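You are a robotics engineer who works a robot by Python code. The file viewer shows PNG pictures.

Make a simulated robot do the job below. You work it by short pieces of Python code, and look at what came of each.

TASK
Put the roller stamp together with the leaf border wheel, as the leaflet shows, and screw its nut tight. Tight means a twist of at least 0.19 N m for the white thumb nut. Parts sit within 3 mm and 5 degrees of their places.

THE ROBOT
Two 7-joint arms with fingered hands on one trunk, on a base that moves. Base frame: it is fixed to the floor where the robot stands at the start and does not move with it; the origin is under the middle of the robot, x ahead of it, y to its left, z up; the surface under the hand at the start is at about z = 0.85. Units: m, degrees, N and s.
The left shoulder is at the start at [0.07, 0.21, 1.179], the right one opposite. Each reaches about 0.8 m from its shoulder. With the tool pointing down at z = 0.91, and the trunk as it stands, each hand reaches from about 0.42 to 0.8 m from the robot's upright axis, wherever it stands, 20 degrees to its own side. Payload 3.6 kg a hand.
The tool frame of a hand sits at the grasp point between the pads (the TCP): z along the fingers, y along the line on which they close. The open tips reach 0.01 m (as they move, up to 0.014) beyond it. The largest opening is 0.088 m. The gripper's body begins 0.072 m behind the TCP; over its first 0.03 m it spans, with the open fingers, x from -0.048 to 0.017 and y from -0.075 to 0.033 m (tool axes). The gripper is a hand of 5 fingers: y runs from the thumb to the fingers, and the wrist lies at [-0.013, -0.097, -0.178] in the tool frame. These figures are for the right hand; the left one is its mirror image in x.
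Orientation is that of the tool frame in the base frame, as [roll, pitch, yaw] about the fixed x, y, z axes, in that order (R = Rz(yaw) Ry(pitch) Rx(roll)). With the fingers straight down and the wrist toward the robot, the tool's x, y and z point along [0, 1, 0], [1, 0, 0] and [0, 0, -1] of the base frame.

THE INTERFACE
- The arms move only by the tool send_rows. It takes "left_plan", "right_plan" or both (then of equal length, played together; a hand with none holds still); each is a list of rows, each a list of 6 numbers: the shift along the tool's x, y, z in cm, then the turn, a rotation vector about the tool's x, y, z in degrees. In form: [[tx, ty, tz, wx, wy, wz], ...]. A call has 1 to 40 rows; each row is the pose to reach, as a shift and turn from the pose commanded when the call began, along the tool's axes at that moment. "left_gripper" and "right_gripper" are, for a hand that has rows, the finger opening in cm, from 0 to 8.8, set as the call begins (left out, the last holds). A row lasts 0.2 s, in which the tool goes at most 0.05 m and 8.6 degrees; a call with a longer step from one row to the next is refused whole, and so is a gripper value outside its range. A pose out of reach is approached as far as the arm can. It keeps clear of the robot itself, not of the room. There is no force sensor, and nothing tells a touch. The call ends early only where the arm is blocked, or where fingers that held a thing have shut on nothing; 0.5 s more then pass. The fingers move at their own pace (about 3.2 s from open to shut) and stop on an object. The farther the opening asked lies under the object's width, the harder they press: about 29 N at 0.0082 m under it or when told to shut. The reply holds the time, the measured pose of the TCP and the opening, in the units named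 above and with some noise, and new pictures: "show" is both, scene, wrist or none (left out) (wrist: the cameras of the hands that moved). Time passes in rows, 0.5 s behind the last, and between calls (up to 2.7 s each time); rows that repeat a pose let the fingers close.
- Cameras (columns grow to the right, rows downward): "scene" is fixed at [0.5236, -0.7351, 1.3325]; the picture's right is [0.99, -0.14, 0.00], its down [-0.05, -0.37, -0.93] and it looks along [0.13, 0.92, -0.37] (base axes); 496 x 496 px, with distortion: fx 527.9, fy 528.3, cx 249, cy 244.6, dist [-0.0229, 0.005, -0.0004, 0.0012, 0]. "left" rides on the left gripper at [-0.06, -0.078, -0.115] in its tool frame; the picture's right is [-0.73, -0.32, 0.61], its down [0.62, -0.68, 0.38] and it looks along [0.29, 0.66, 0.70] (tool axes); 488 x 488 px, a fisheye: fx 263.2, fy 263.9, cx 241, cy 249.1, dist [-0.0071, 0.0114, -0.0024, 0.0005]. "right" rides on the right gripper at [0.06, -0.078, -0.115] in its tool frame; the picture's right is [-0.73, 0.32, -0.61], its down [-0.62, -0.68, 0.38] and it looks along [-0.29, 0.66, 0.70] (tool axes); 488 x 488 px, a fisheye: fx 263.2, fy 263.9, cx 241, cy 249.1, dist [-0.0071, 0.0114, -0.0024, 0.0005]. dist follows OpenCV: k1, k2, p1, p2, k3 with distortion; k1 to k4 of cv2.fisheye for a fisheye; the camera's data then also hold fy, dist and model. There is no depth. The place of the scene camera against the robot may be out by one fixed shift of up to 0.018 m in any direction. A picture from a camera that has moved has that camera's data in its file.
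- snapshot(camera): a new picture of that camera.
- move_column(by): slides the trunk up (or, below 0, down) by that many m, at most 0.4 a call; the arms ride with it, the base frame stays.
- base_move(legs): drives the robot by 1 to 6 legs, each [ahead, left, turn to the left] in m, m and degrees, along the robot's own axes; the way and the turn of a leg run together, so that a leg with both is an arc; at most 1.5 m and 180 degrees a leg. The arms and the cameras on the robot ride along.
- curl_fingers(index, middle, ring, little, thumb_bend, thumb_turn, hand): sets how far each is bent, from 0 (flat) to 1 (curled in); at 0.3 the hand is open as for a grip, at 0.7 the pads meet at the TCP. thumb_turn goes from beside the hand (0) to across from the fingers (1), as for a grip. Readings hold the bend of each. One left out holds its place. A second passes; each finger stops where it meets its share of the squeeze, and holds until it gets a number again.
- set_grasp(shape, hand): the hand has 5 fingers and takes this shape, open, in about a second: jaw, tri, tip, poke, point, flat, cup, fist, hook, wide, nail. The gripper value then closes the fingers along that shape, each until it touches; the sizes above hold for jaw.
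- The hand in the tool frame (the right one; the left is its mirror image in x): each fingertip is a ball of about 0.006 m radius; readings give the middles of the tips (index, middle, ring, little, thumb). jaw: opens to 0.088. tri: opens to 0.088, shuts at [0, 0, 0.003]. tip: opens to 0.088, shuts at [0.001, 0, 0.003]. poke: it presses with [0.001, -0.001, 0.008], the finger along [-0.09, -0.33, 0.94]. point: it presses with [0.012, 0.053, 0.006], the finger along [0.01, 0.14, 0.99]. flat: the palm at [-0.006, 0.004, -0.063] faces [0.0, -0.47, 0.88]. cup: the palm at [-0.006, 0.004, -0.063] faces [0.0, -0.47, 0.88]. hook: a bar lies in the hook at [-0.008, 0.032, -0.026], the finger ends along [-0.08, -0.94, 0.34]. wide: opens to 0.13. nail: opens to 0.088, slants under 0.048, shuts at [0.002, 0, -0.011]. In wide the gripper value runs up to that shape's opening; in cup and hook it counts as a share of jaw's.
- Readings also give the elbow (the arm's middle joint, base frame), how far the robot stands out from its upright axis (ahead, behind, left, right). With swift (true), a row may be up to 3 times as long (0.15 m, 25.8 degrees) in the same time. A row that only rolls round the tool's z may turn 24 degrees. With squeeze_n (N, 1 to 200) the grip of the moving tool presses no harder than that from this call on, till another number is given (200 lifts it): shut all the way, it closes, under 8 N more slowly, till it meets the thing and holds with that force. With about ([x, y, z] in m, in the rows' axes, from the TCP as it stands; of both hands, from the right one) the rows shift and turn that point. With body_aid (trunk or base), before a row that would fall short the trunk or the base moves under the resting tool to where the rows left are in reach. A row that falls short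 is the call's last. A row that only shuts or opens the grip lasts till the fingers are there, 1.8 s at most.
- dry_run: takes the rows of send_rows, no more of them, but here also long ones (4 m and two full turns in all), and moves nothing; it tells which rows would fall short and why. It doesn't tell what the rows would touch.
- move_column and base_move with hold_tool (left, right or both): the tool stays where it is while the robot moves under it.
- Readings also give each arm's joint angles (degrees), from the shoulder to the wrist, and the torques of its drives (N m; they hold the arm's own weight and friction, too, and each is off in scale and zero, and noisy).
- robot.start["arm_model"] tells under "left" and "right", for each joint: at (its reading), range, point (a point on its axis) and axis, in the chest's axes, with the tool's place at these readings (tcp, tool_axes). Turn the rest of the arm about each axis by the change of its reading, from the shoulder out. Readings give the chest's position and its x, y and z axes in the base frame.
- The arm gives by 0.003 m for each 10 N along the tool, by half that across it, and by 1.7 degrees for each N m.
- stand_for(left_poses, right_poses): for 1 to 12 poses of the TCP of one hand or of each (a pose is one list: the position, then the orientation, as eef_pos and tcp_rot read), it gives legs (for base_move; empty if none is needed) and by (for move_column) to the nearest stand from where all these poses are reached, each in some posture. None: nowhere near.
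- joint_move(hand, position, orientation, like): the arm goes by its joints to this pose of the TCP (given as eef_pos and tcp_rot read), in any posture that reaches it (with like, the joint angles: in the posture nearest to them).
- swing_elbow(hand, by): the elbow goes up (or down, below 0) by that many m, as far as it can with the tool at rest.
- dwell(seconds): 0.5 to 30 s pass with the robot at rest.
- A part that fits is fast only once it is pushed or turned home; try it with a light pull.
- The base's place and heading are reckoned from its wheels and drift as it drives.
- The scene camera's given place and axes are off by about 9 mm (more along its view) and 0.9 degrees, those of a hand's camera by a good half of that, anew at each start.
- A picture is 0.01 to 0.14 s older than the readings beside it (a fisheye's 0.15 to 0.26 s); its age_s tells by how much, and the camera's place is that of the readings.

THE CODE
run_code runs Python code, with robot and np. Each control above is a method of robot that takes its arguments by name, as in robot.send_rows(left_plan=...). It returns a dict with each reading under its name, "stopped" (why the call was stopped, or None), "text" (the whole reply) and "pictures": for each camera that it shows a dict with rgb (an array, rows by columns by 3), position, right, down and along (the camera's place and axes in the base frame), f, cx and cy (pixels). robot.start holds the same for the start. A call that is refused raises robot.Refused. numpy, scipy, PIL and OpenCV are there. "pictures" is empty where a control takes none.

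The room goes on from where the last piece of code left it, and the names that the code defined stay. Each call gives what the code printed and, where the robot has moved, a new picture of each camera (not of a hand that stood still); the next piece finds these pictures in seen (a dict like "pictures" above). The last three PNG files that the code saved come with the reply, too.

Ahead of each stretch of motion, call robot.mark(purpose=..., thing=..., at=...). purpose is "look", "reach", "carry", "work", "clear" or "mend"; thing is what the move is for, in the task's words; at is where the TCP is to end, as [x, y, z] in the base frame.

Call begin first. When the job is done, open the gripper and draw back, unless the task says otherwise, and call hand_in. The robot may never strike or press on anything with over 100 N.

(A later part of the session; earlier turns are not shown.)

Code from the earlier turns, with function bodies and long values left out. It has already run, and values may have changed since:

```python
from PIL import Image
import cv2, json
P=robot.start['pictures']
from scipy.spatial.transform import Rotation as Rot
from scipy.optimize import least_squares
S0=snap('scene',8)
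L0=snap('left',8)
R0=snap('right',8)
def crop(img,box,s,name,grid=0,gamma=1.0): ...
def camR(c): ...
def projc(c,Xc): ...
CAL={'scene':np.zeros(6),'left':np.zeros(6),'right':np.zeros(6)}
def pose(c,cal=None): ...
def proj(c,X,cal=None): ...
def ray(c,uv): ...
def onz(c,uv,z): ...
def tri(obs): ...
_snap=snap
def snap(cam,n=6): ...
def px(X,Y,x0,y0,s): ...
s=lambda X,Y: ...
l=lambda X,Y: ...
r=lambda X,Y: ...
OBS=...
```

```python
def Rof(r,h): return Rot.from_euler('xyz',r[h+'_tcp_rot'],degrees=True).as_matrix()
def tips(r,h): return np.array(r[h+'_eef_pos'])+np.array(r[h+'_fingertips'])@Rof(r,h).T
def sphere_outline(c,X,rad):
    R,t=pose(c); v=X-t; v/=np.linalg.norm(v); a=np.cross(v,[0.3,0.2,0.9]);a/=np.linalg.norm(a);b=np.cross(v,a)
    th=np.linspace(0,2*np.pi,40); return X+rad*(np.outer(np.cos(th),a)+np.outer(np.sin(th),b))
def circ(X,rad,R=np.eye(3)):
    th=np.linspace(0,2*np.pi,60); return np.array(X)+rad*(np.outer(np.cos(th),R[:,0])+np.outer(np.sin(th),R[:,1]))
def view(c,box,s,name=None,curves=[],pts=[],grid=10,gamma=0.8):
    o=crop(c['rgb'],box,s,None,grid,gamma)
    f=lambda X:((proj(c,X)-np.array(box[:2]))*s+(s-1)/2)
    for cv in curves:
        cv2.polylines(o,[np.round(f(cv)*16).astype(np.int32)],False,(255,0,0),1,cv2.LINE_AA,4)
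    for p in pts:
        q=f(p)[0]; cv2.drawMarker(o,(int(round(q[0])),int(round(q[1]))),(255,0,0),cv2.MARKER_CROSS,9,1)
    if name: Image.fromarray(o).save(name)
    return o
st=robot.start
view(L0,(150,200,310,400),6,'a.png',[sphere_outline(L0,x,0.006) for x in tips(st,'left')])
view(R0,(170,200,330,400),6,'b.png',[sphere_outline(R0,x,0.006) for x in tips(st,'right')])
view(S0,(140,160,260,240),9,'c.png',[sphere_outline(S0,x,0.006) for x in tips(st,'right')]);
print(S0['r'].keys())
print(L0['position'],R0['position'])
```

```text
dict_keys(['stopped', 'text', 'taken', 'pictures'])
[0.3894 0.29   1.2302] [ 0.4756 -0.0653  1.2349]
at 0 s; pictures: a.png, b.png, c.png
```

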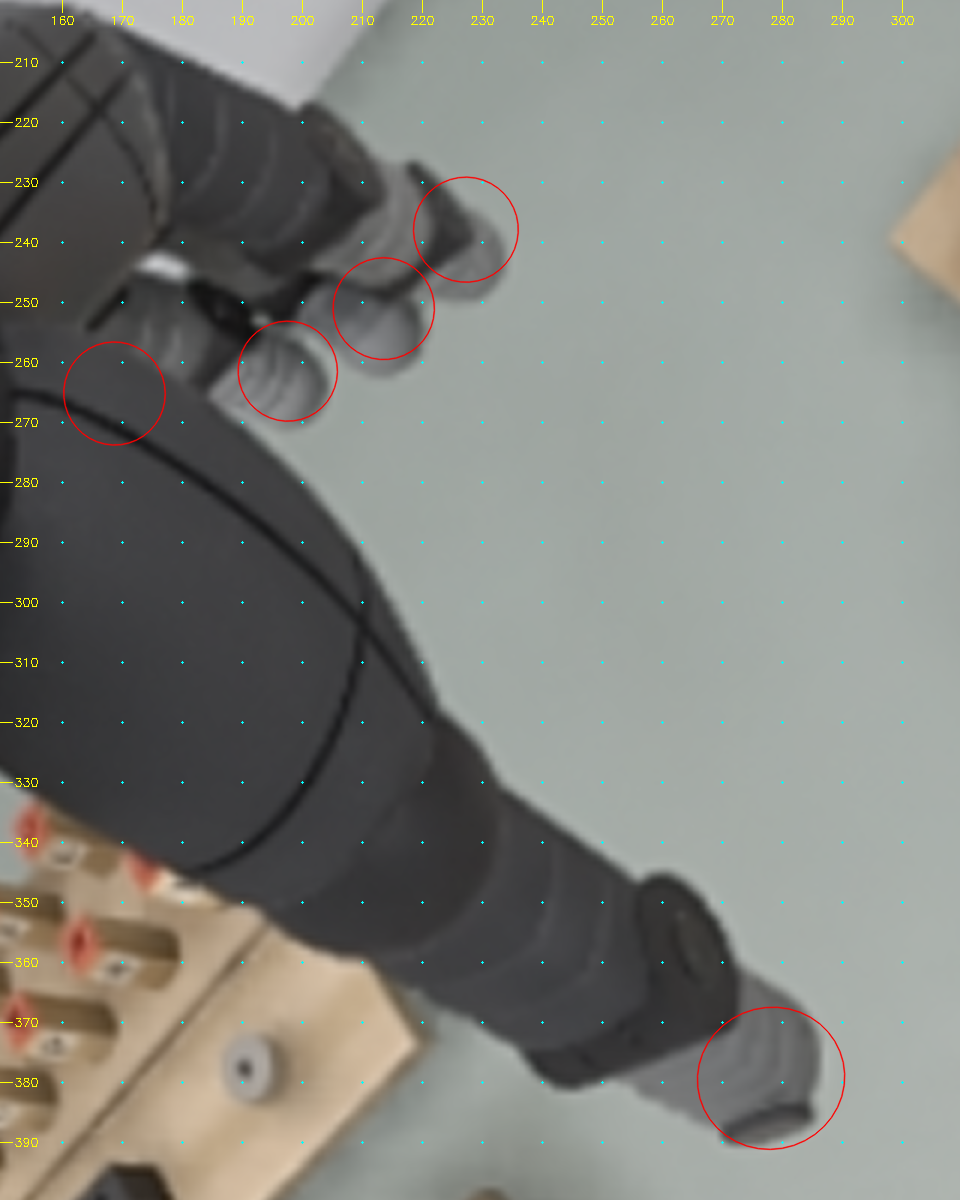

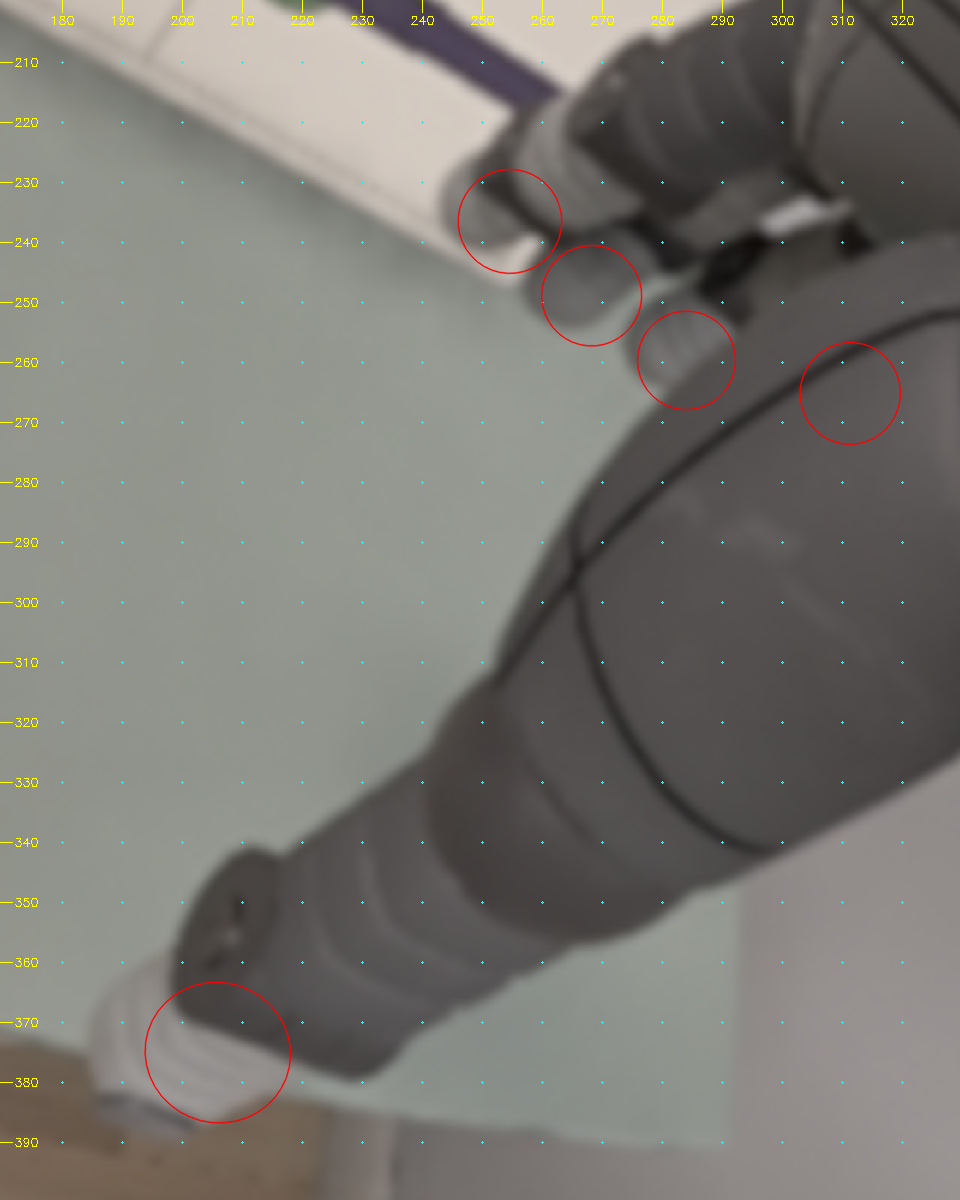

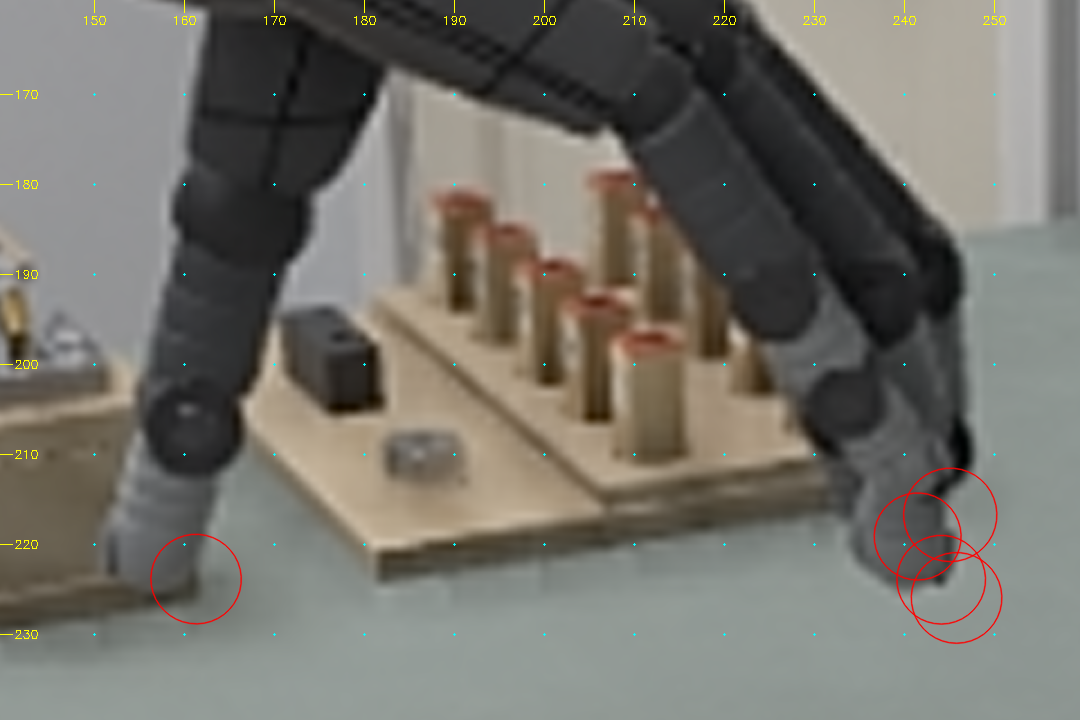

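```python
s2=lambda X,Y:(S0,px(X,Y,140,140,3.5)); l2=lambda X,Y:(L0,px(X,Y,220,0,4.5)); r2=lambda X,Y:(R0,px(X,Y,60,0,4.5))
OBS.update({'TL':[s2(813,45),l2(46,246),r2(478,5)],'BL':[s2(553,537),l2(576,700),r2(64,664)],'BR':[s2(1105,1020),l2(917,232)],
'cross':[s2(786,386),l2(487,328),r2(466,487)],'junc':[s2(847,772),l2(812,356),r2(605,944)],
'b_pm':[s2(631,641),l(577,63),r(797,481)],'b_mm':[s2(249,743),l(1135,230),r(525,1129)],'b_mp':[s2(48,453),l(570,1246)],
'lgreen':[s2(925,286),l2(423,170),r2(683,400)],'lnut':[s2(950,691),l2(758,255),r2(728,867)]})
SIG={k:0.3 for k in ['green','pink','ink','A','B','nut','cross','lgreen','lnut']}
KNOWN=[] # (cam, uv, X, sigma)
tr=tips(st,'right');tl=tips(st,'left')
KNOWN.append((S0,(156.7,220.2),tr[4],1.5)); KNOWN.append((S0,(240.5,220.5),tr[2],2))
for uv,X in [((226,241.5),tl[0]),((212.5,254.5),tl[1]),((197,263.5),tl[2]),((275,377.5),tl[4])]: KNOWN.append((L0,uv,X,2.5))
for uv,X in [((251,233),tr[0]),((265,246.5),tr[1]),((281.5,257.5),tr[2]),((196.5,375),tr[4])]: KNOWN.append((R0,uv,X,3))
SAMEZ=[['green','pink'],['b_pm','b_mm','b_mp'],['A','B','p1','p2','p3','p4'],['BL','BR']]
SAMEXY=[]
PTS={}
def BA(verbose=True):
    keys=[k for k in OBS if len(OBS[k])>=2]
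    x0=np.r_[CAL['scene'],CAL['left'],CAL['right'],np.concatenate([PTS.get(k,tri(OBS[k])) for k in keys])]
    def unpack(x): return {'scene':x[:6],'left':x[6:12],'right':x[12:18]},{k:x[18+3*i:21+3*i] for i,k in enumerate(keys)}
    def res(x):
        cal,P=unpack(x);o=[cal['scene'][:3]/0.01,cal['scene'][3:]/np.radians(0.7)]
        for h in['left','right']: o+=[cal[h][:3]/0.004,cal[h][3:]/np.radians(0.4)]
        for k in keys:
            for c,uv in OBS[k]: o.append((proj(c,P[k],cal)[0]-uv)/SIG.get(k,0.6))
        for c,uv,X,sg in KNOWN: o.append((proj(c,X,cal)[0]-uv)/sg)
        for g in SAMEZ:
            z=np.array([P[k][2] for k in g if k in P]); o.append((z-z.mean())/0.0003)
        for g in SAMEXY:
            z=np.array([P[k][:2] for k in g if k in P]); o.append(((z-z.mean(0))/0.0001).ravel())
        return np.concatenate(o)
    sol=least_squares(res,x0,x_scale=1e-3,loss='soft_l1',f_scale=2)
    cal,P=unpack(sol.x); CAL.update(cal); PTS.update(P)
    cov=np.linalg.inv(sol.jac.T@sol.jac); sd=np.sqrt(np.diag(cov)); sc,sp=unpack(sd)
    if verbose:
        for k in cal: print(k,(cal[k][:3]*1000).round(1),np.degrees(cal[k][3:]).round(2),'sd',(sc[k][:3]*1000).round(1),np.degrees(sc[k][3:]).round(2))
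        for k in keys: print(k,P[k],(sp[k]*1000).round(1),[float(np.linalg.norm(proj(c,P[k])[0]-uv).round(1)) for c,uv in OBS[k]])
BA()
g=PTS['green'];zb=PTS['b_mm'][2]
cur=[circ(g,0.026),circ([g[0],g[1],zb],0.026),circ(PTS['ink'],0.012),circ([*PTS['ink'][:2],zb],0.012),circ(PTS['nut'],0.012),circ([*PTS['nut'][:2],zb],0.012)]
view(S0,(170,235,300,345),9,'a.png',cur);view(L0,(295,100,488,315),6,'b.png',cur);
```

```text
scene [ 9.3  1.7 -7.8] [-0.47 -0.29  0.51] sd [3.1 2.9 4.3] [0.21 0.22 0.21]
left [-0.5 -1.5 -7.2] [ 0.42  0.43 -0.31] sd [1.1 1.3 1.9] [0.25 0.24 0.15]
right [2.3 1.3 3.2] [-0.09 -0.   -0.44] sd [1.2 1.3 1.6] [0.27 0.24 0.18]
green [0.5589 0.269  0.8965] [1.7 1.1 2.3] [0.0, 0.0]
pink [0.6294 0.276  0.8965] [2.  1.1 2.3] [0.0, 0.0]
ink [0.6607 0.1897 0.8957] [1.9 1.1 2.2] [0.1, 0.1, 0.1]
A [0.6844 0.0995 0.8825] [1.9 1.1 2.1] [0.1, 0.2, 0.1]
B [0.6959 0.0608 0.8824] [1.9 1.2 2.1] [0.1, 0.2, 0.1]
nut [ 0.6206 -0.0025  0.8818] [1.6 1.2 2. ] [0.2, 0.2, 0.0]
axle [0.5549 0.2033 0.916 ] [1.7 1.3 2.3] [0.8, 0.5]
pin [0.5662 0.1628 0.9058] [1.7 1.3 2.2] [0.2, 0.2]
p1 [0.6672 0.1082 0.8824] [1.9 1.3 2.1] [0.1, 0.1, 0.2]
p2 [0.6932 0.1162 0.8824] [2.  1.3 2.1] [0.3, 0.4, 0.2]
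p3 [0.7127 0.0503 0.8824] [2.1 1.4 2.1] [0.4, 0.1, 0.4]
p4 [0.6862 0.0424 0.8824] [1.9 1.3 2.1] [0.1, 0.3, 0.3]
TL [0.8968 0.19   1.1147] [2.9 1.6 2. ] [0.1, 0.0, 0.1]
BL [0.7526 0.1492 0.8545] [2.4 1.6 2.6] [0.6, 0.6, 0.4]
BR [ 0.8642 -0.2563  0.8545] [2.9 2.4 2.6] [0.0, 0.1]
cross [0.8468 0.0611 0.9752] [2.5 1.3 2.1] [0.3, 0.2, 0.1]
junc [ 0.8249 -0.1016  0.8613] [2.5 1.9 2.5] [0.2, 0.5, 0.4]
b_pm [0.7578 0.0075 0.8688] [2.3 1.5 2.2] [0.4, 0.3, 0.2]
b_mm [ 0.5669 -0.0498  0.8687] [1.5 1.4 2.1] [0.5, 0.5, 0.4]
b_mp [0.4726 0.2757 0.8687] [1.7 1.4 2.2] [0.3, 0.1]
lgreen [0.896  0.0238 1.0371] [2.6 1.4 2. ] [0.3, 0.3, 0.1]
lnut [ 0.8598 -0.118   0.9091] [2.5 1.8 2.2] [0.1, 0.0, 0.0]
at 0 s; pictures: a.png, b.png
```

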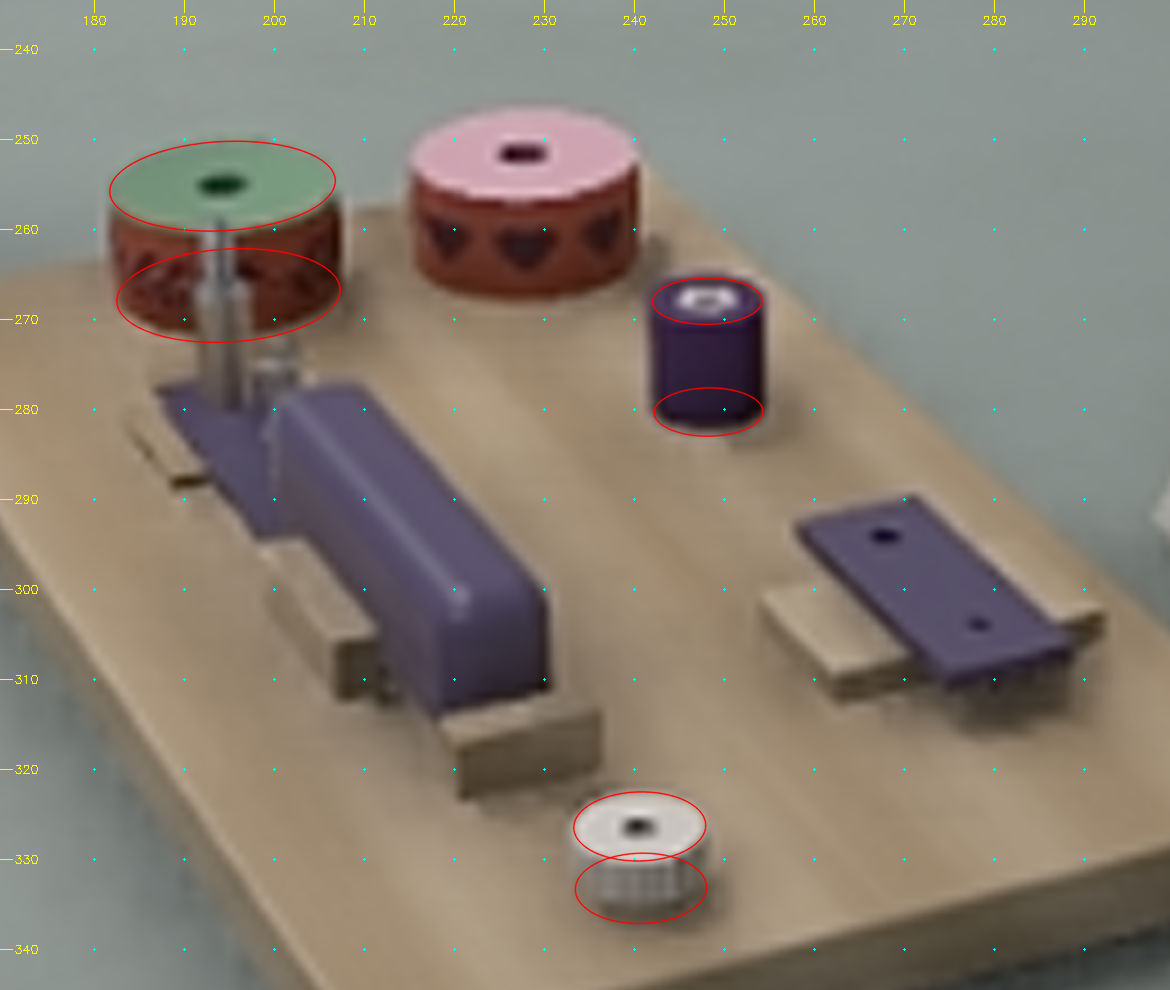

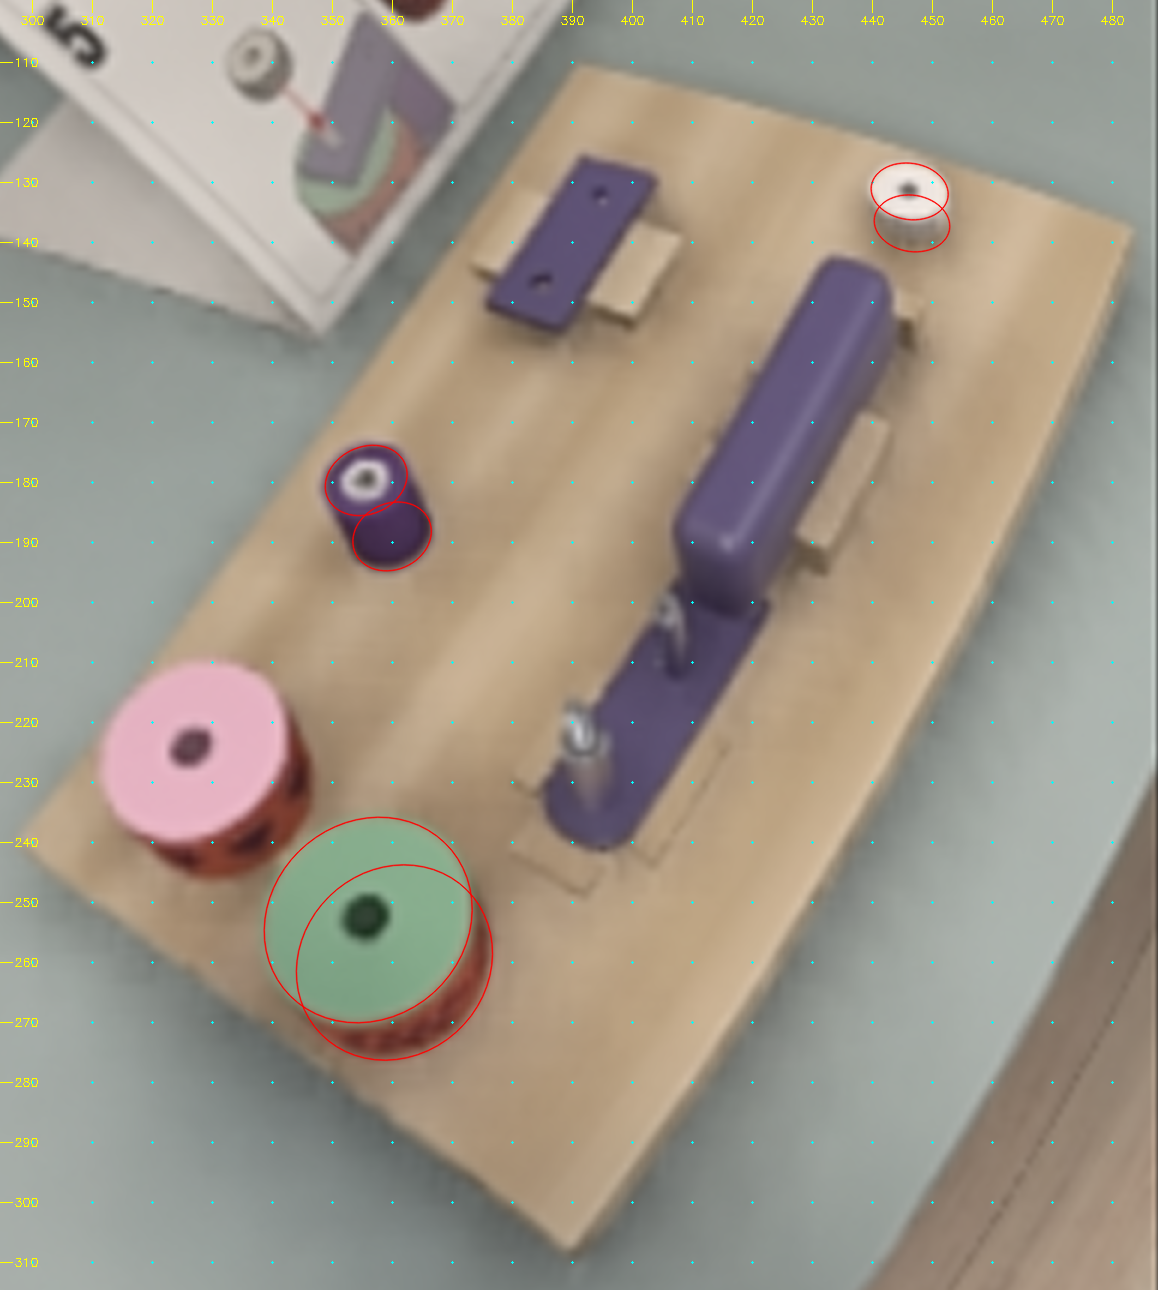

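```python
from scipy.interpolate import PchipInterpolator
def Raz(a):
    a=np.radians(a); return np.array([[-np.sin(a),np.cos(a),0],[np.cos(a),np.sin(a),0],[0,0,-1.]]).T
MOUNT={'left':np.array([-0.06,-0.078,-0.115]),'right':np.array([0.06,-0.078,-0.115])}
CMD={'left':[L0['position']-Raz(0)@MOUNT['left'],Raz(-0.05)],'right':[R0['position']-Raz(0)@MOUNT['right'],Raz(0)]}
print(CMD)
def to_rows(h,poses,base=None):
    p0,R0_=base or CMD[h]
    return [[*(100*R0_.T@(p-p0)).tolist(),*Rot.from_matrix(R0_.T@R).as_rotvec(degrees=True).tolist()] for p,R in poses]
def path(h,wps,v=0.03,w=7.0,minrows=2,base=None):
    p0,Rb=base or CMD[h]
    Q=[np.r_[p0,0,0,0]]+[np.r_[p,Rot.from_matrix(Rb.T@R).as_rotvec(degrees=True)] for p,R in wps]
    Q=np.array(Q); d=np.diff(Q,axis=0); L=np.maximum(np.linalg.norm(d[:,:3],axis=1)/v,np.linalg.norm(d[:,3:],axis=1)/w)+1e-6
    u=np.r_[0,np.cumsum(L**0.75)]; f=PchipInterpolator(u/u[-1],Q)
    for n in range(minrows,200):
        t=np.arange(n+1)/n; e=t-0.75*np.sin(2*np.pi*t)/(2*np.pi); q=f(e); d=np.diff(q,axis=0)
        if np.linalg.norm(d[:,:3],axis=1).max()<=min(v*1.3,0.049) and np.linalg.norm(d[:,3:],axis=1).max()<=w*1.2: break
    return [(x[:3],Rb@Rot.from_rotvec(x[3:],degrees=True).as_matrix()) for x in q[1:]]
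def dry(h,poses):
    r=robot.dry_run(**{h+'_plan':to_rows(h,poses)}); return r
ax=PTS['axle']
for a in [-45,-15]:
    r=dry('left',[(np.array([0.559,0.269,0.96]),Raz(a)),(np.array([0.559,0.269,0.888]),Raz(a)),(np.array([0.555,0.203,0.94]),Raz(-15)),(np.array([0.66,0.19,0.89]),Raz(0)),(np.array([0.69,0.08,0.89]),Raz(16.5)),(np.array([0.56,0.183,0.93]),Raz(16.5)),(np.array([0.62,0,0.88]),Raz(-20))])
    print(r['text'])
for h in ['left','right']:
  for sgn in [1,-1]:
    r=dry(h,[(np.array([ax[0],ax[1],0.915]),Raz(sgn*a)) for a in range(0,180,10)]); print(h,sgn,r['text'])
```

```text
{'left': [array([0.4674, 0.35  , 1.1152]), array([[ 0.0009,  1.    ,  0.    ],
       [ 1.    , -0.0009,  0.    ],
       [ 0.    ,  0.    , -1.    ]])], 'right': [array([ 0.5536, -0.1253,  1.1199]), array([[-0.,  1.,  0.],
       [ 1.,  0.,  0.],
       [ 0.,  0., -1.]])]}
every row is in reach
left fingertips at the last pose, as now bent (base frame): [[0.664, -0.023, 0.879], [0.669, -0.01, 0.878], [0.674, 0.003, 0.881], [0.677, 0.016, 0.897], [0.572, 0.016, 0.88]]
every row is in reach
left fingertips at the last pose, as now bent (base frame): [[0.664, -0.023, 0.879], [0.669, -0.01, 0.878], [0.674, 0.003, 0.881], [0.677, 0.016, 0.897], [0.572, 0.016, 0.88]]
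left 1 left hand would fall short: row 12, 13, 14, 15, 16, 17, 18 (row 12: joint 3, 6 at its end (1 is at the shoulder); short by 0.001 m and 8.0 degrees; no clear posture reaches the last pose from here; it does with the base 0.1 m ahead and 0.0 to the left and the trunk moved by 0.15; it does with the tool turned by [-3.0, -15.0, 0.0] degrees about the base axes; with body_aid the robot looks for a place from which the rows are in reach)
left fingertips at the last pose, as now bent (base frame): [[0.507, 0.215, 0.914], [0.503, 0.202, 0.913], [0.501, 0.188, 0.916], [0.501, 0.175, 0.932], [0.603, 0.193, 0.915]]
left -1 left hand would fall short: row 15, 16, 17, 18 (row 15: joint 5, 6 at its end (1 is at the shoulder); short by 0.003 m and 11.0 degrees; no clear posture reaches the last pose from here; it does with the base 0.1 m ahead and 0.0 to the left; it does with the tool turned by [3.0, -15.0, 0.0] degrees about the base axes; with body_aid the robot looks for a place from which the rows are in reach)
left fingertips at the last pose, as now bent (base frame): [[0.505, 0.198, 0.914], [0.506, 0.184, 0.913], [0.509, 0.171, 0.916], [0.513, 0.158, 0.932], [0.603, 0.211, 0.915]]
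right 1 right hand would fall short: row 11, 12, 13, 14, 15, 16, 17, 18 (row 11: joint 2 at its end (1 is at the shoulder); short by 0.002 m and 5.0 degrees; no clear posture reaches the last pose from here; it does with the base 0.141 m ahead and 0.141 to the left; with body_aid the robot looks for a place from which the rows are in reach)
right fingertips at the last pose, as now bent (base frame): [[0.506, 0.206, 0.912], [0.507, 0.22, 0.911], [0.51, 0.234, 0.914], [0.514, 0.246, 0.93], [0.604, 0.194, 0.913]]
right -1 right hand would fall short: row 3, 4, 5, 6, 7, 8, 9, 10, 11, 12, 13, 14, 15, 16, 17, 18 (row 3: joint 2, 6 at its end (1 is at the shoulder); short by 0.001 m and 11.0 degrees; no clear posture reaches the last pose from here; it does with the base 0.141 m ahead and 0.141 to the left; with body_aid the robot looks for a place from which the rows are in reach)
right fingertips at the last pose, as now bent (base frame): [[0.507, 0.189, 0.912], [0.504, 0.203, 0.911], [0.502, 0.216, 0.914], [0.501, 0.23, 0.93], [0.604, 0.211, 0.913]]
at 0 s; pictures: scene
```

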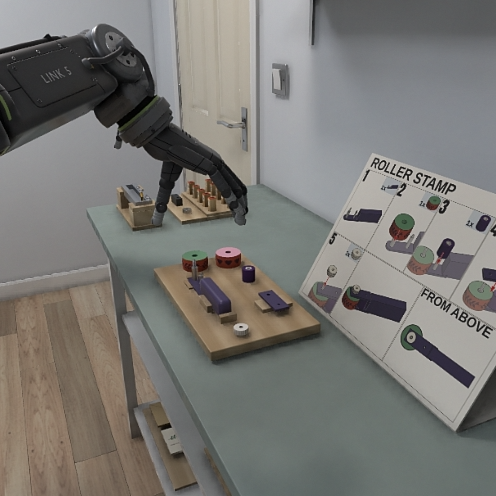

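```python
LOG=[]
def send(h,poses,grip=None,**kw):
    a={h+'_plan':to_rows(h,poses)}
    if grip is not None: a[h+'_gripper']=grip
    kw.setdefault('show','wrist')
    r=robot.send_rows(**a,**kw)
    CMD[h]=[np.array(poses[-1][0]),poses[-1][1]]
    LOG.append((r,CMD[h][0].copy(),CMD[h][1].copy()))
    rep(r,h); return r
def rep(r,h='left'):
    print('t',r['time'],'stopped',r['stopped'],'cmd',CMD[h][0],'pos',r[h+'_eef_pos'],r[h+'_tcp_rot'],'w',r[h+'_width'])
    if h in r.get('pictures',{}):
        c=r['pictures'][h]; print('   cam-derived tcp',c['position']-CMD[h][1]@MOUNT[h])
    print('   tips',r[h+'_fingertips'],'bend',r[h+'_bend']); print('   tq',r[h+'_joint torques'],'q',r[h+'_joint angles'])
def go(wps,grip=None,v=0.03,w=7.0,h='left',minrows=2,**kw):
    return send(h,path(h,[(np.array(p,float),R) for p,R in wps],v,w,minrows),grip,**kw)
robot.mark(purpose='reach',thing='leaf border wheel',at=[0.558,0.268,0.887])
r=robot.set_grasp(shape='tri',hand='left'); rep(r)
r=go([([0.5575,0.2675,0.955],Raz(-45))],grip=7.2)
print(r['text'])
L1=snap('left');S1=snap('scene');r1=r
view(L1,(170,90,488,440),3.5,'a.png',pts=list(PTS.values()),grid=20)
view(S1,(150,170,300,345),7,'b.png',[sphere_outline(S1,x,0.006) for x in tips(r,'left')]);
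```

```text
t 0.9 stopped None cmd [0.4674 0.35   1.1152] pos [0.4671, 0.3499, 1.1156] [-179.9, 0.1, 89.9] w 0.0862
   tips [[-0.0067, 0.0487, 0.0018], [0.0073, 0.0499, 0.0034], [0.0207, -0.0064, -0.0427], [0.0306, -0.0068, -0.0473], [0.0, -0.05, 0.0015]] bend [0.31, 0.3, 0.92, 0.92, 0.3, 0.97]
   tq [7.68, 0.06, 5.41, -0.83, -0.37, 0.46, -0.03] q [86.4, 81.9, -63.2, 119.1, 78.7, -80.9, 36.8]
t 4.1 stopped None cmd [0.5575 0.2675 0.955 ] pos [0.5574, 0.266, 0.9569] [179.8, 0.0, 45.4] w 0.0721
   cam-derived tcp [0.5574 0.2677 0.9565]
   tips [[-0.0075, 0.0407, 0.0034], [0.0065, 0.0418, 0.0038], [0.0206, -0.0067, -0.0469], [0.031, -0.007, -0.0526], [-0.0004, -0.0421, 0.003]] bend [0.37, 0.37, 0.95, 0.96, 0.38, 0.98]
   tq [12.16, 2.41, 6.35, 0.96, 0.02, 0.44, 0.02] q [70.8, 62.7, -72.3, 95.2, 91.4, -55.2, -16.6]
time: 4.1
left_eef_pos: [0.5574, 0.266, 0.9569]
left_tcp_rot: [179.8, 0.0, 45.4]
left_width: 0.0721
left_shape: tri
left_bend: [0.37, 0.37, 0.95, 0.96, 0.38, 0.98]
left_fingertips: [[-0.0075, 0.0407, 0.0034], [0.0065, 0.0418, 0.0038], [0.0206, -0.0067, -0.0469], [0.031, -0.007, -0.0526], [-0.0004, -0.0421, 0.003]]
left_joint angles: [70.8, 62.7, -72.3, 95.2, 91.4, -55.2, -16.6]
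left_joint torques: [12.16, 2.41, 6.35, 0.96, 0.02, 0.44, 0.02]
left_elbow: [0.2308, 0.4713, 1.1323]
right_eef_pos: [0.5555, -0.1258, 1.1185]
right_tcp_rot: [-180.0, 0.0, 90.0]
right_width: 0.0877
right_shape: jaw
right_bend: [0.3, 0.3, 0.3, 0.3, 0.3, 0.97]
right_fingertips: [[0.0058, 0.0487, 0.0018], [-0.0086, 0.05, 0.0031], [-0.0229, 0.0501, 0.0006], [-0.0358, 0.0475, -0.0155], [-0.0002, -0.0498, 0.0008]]
right_joint angles: [108.1, 40.8, -91.1, 105.5, 72.4, -81.0, 66.2]
right_joint torques: [12.54, -1.5, 5.1, -1.17, -0.51, 0.21, -0.16]
right_elbow: [0.3075, -0.3881, 1.2592]
left joints allow a turn about the tool's z of: [50.0, -140.0]
trunk travel left (down, up): [-0.715, 0.225]
robot x, y, heading: [0.0001, -0.0029, -0.1]
stands out: [0.619, 0.267, 0.54, 0.451]
chest position: [0.0048, 0.0001, 1.1787]
chest axes: [[1.0, 0.0, -0.003], [0.0, 1.0, -0.0006], [0.003, 0.0006, 1.0]]
at 4 s; pictures: scene, left, a.png, b.png
```

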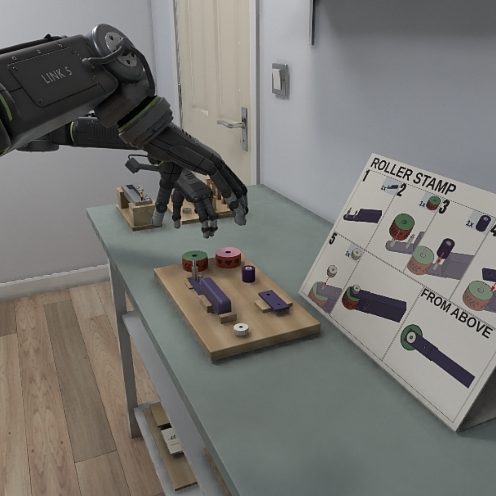

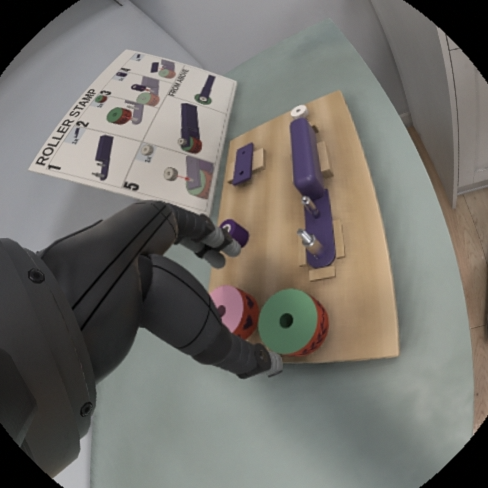

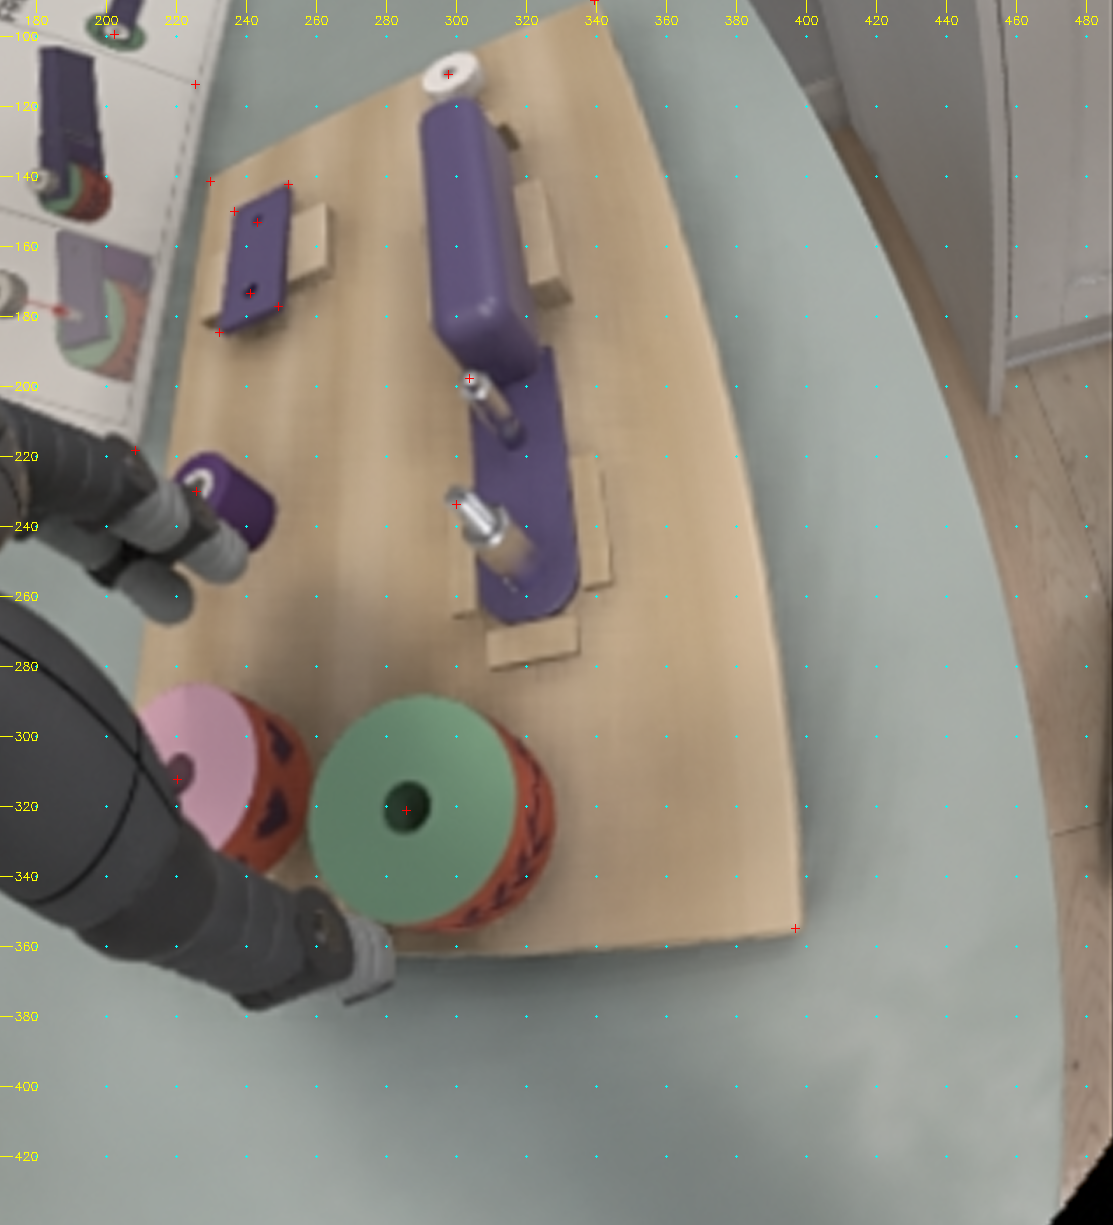

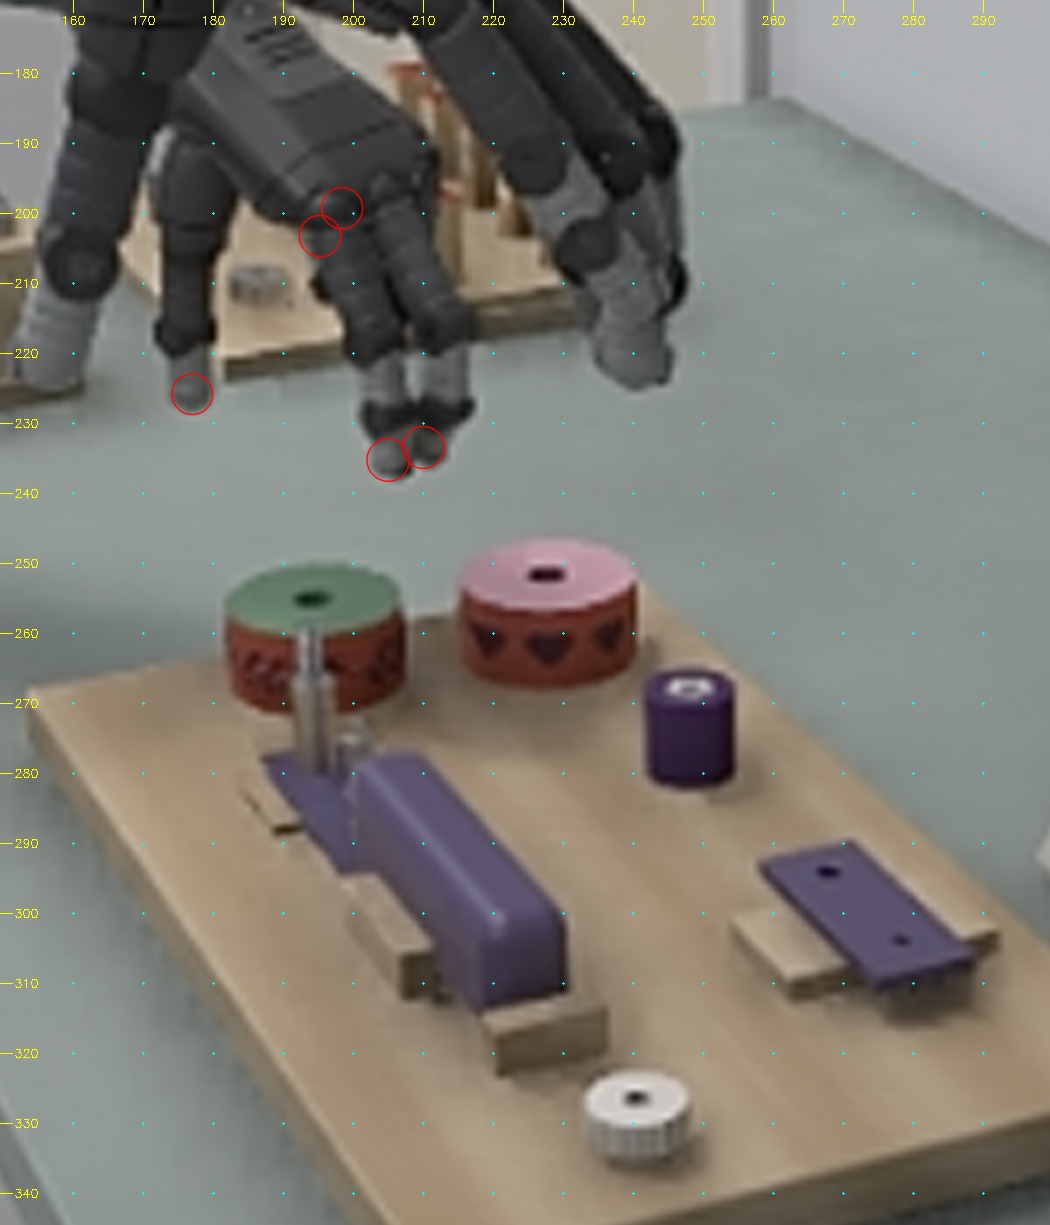

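```python
print(r1['pictures']['left']['position'],L1['position'],seen['left']['position'])
L1=snap('left',8);S1=snap('scene',8);print(L1['position'],L1['age_s'])
def tcp_from_cam(c,h='left'):
    R=camR(c)@RM[h].T; return c['position']-R@MOUNT[h],R
RM={'left':Rof(st,'left').T@camR(L0),'right':Rof(st,'right').T@camR(R0)}
print(RM)
p,R=tcp_from_cam(L1);print(p,Rot.from_matrix(R).as_euler('xyz',degrees=True))
view(L1,(280,180,360,290),12,'a.png',grid=5)
view(L1,(220,85,350,195),9,'b.png')
view(L1,(20,40,250,230),5,'c.png');
```

```text
[0.4598 0.2804 1.0715] [0.4598 0.2804 1.0715] [0.4598 0.2804 1.0715]
[0.4598 0.2804 1.0715] 0.233
{'left': array([[-0.7278,  0.621 ,  0.2911],
       [-0.3201, -0.683 ,  0.6565],
       [ 0.6065,  0.3846,  0.6958]]), 'right': array([[-0.7269, -0.6217, -0.2915],
       [ 0.3217, -0.6834,  0.6553],
       [-0.6067,  0.3826,  0.6968]])}
[0.5575 0.2675 0.9566] [179.8143   0.1061  45.1548]
at 4 s; pictures: a.png, b.png, c.png
```

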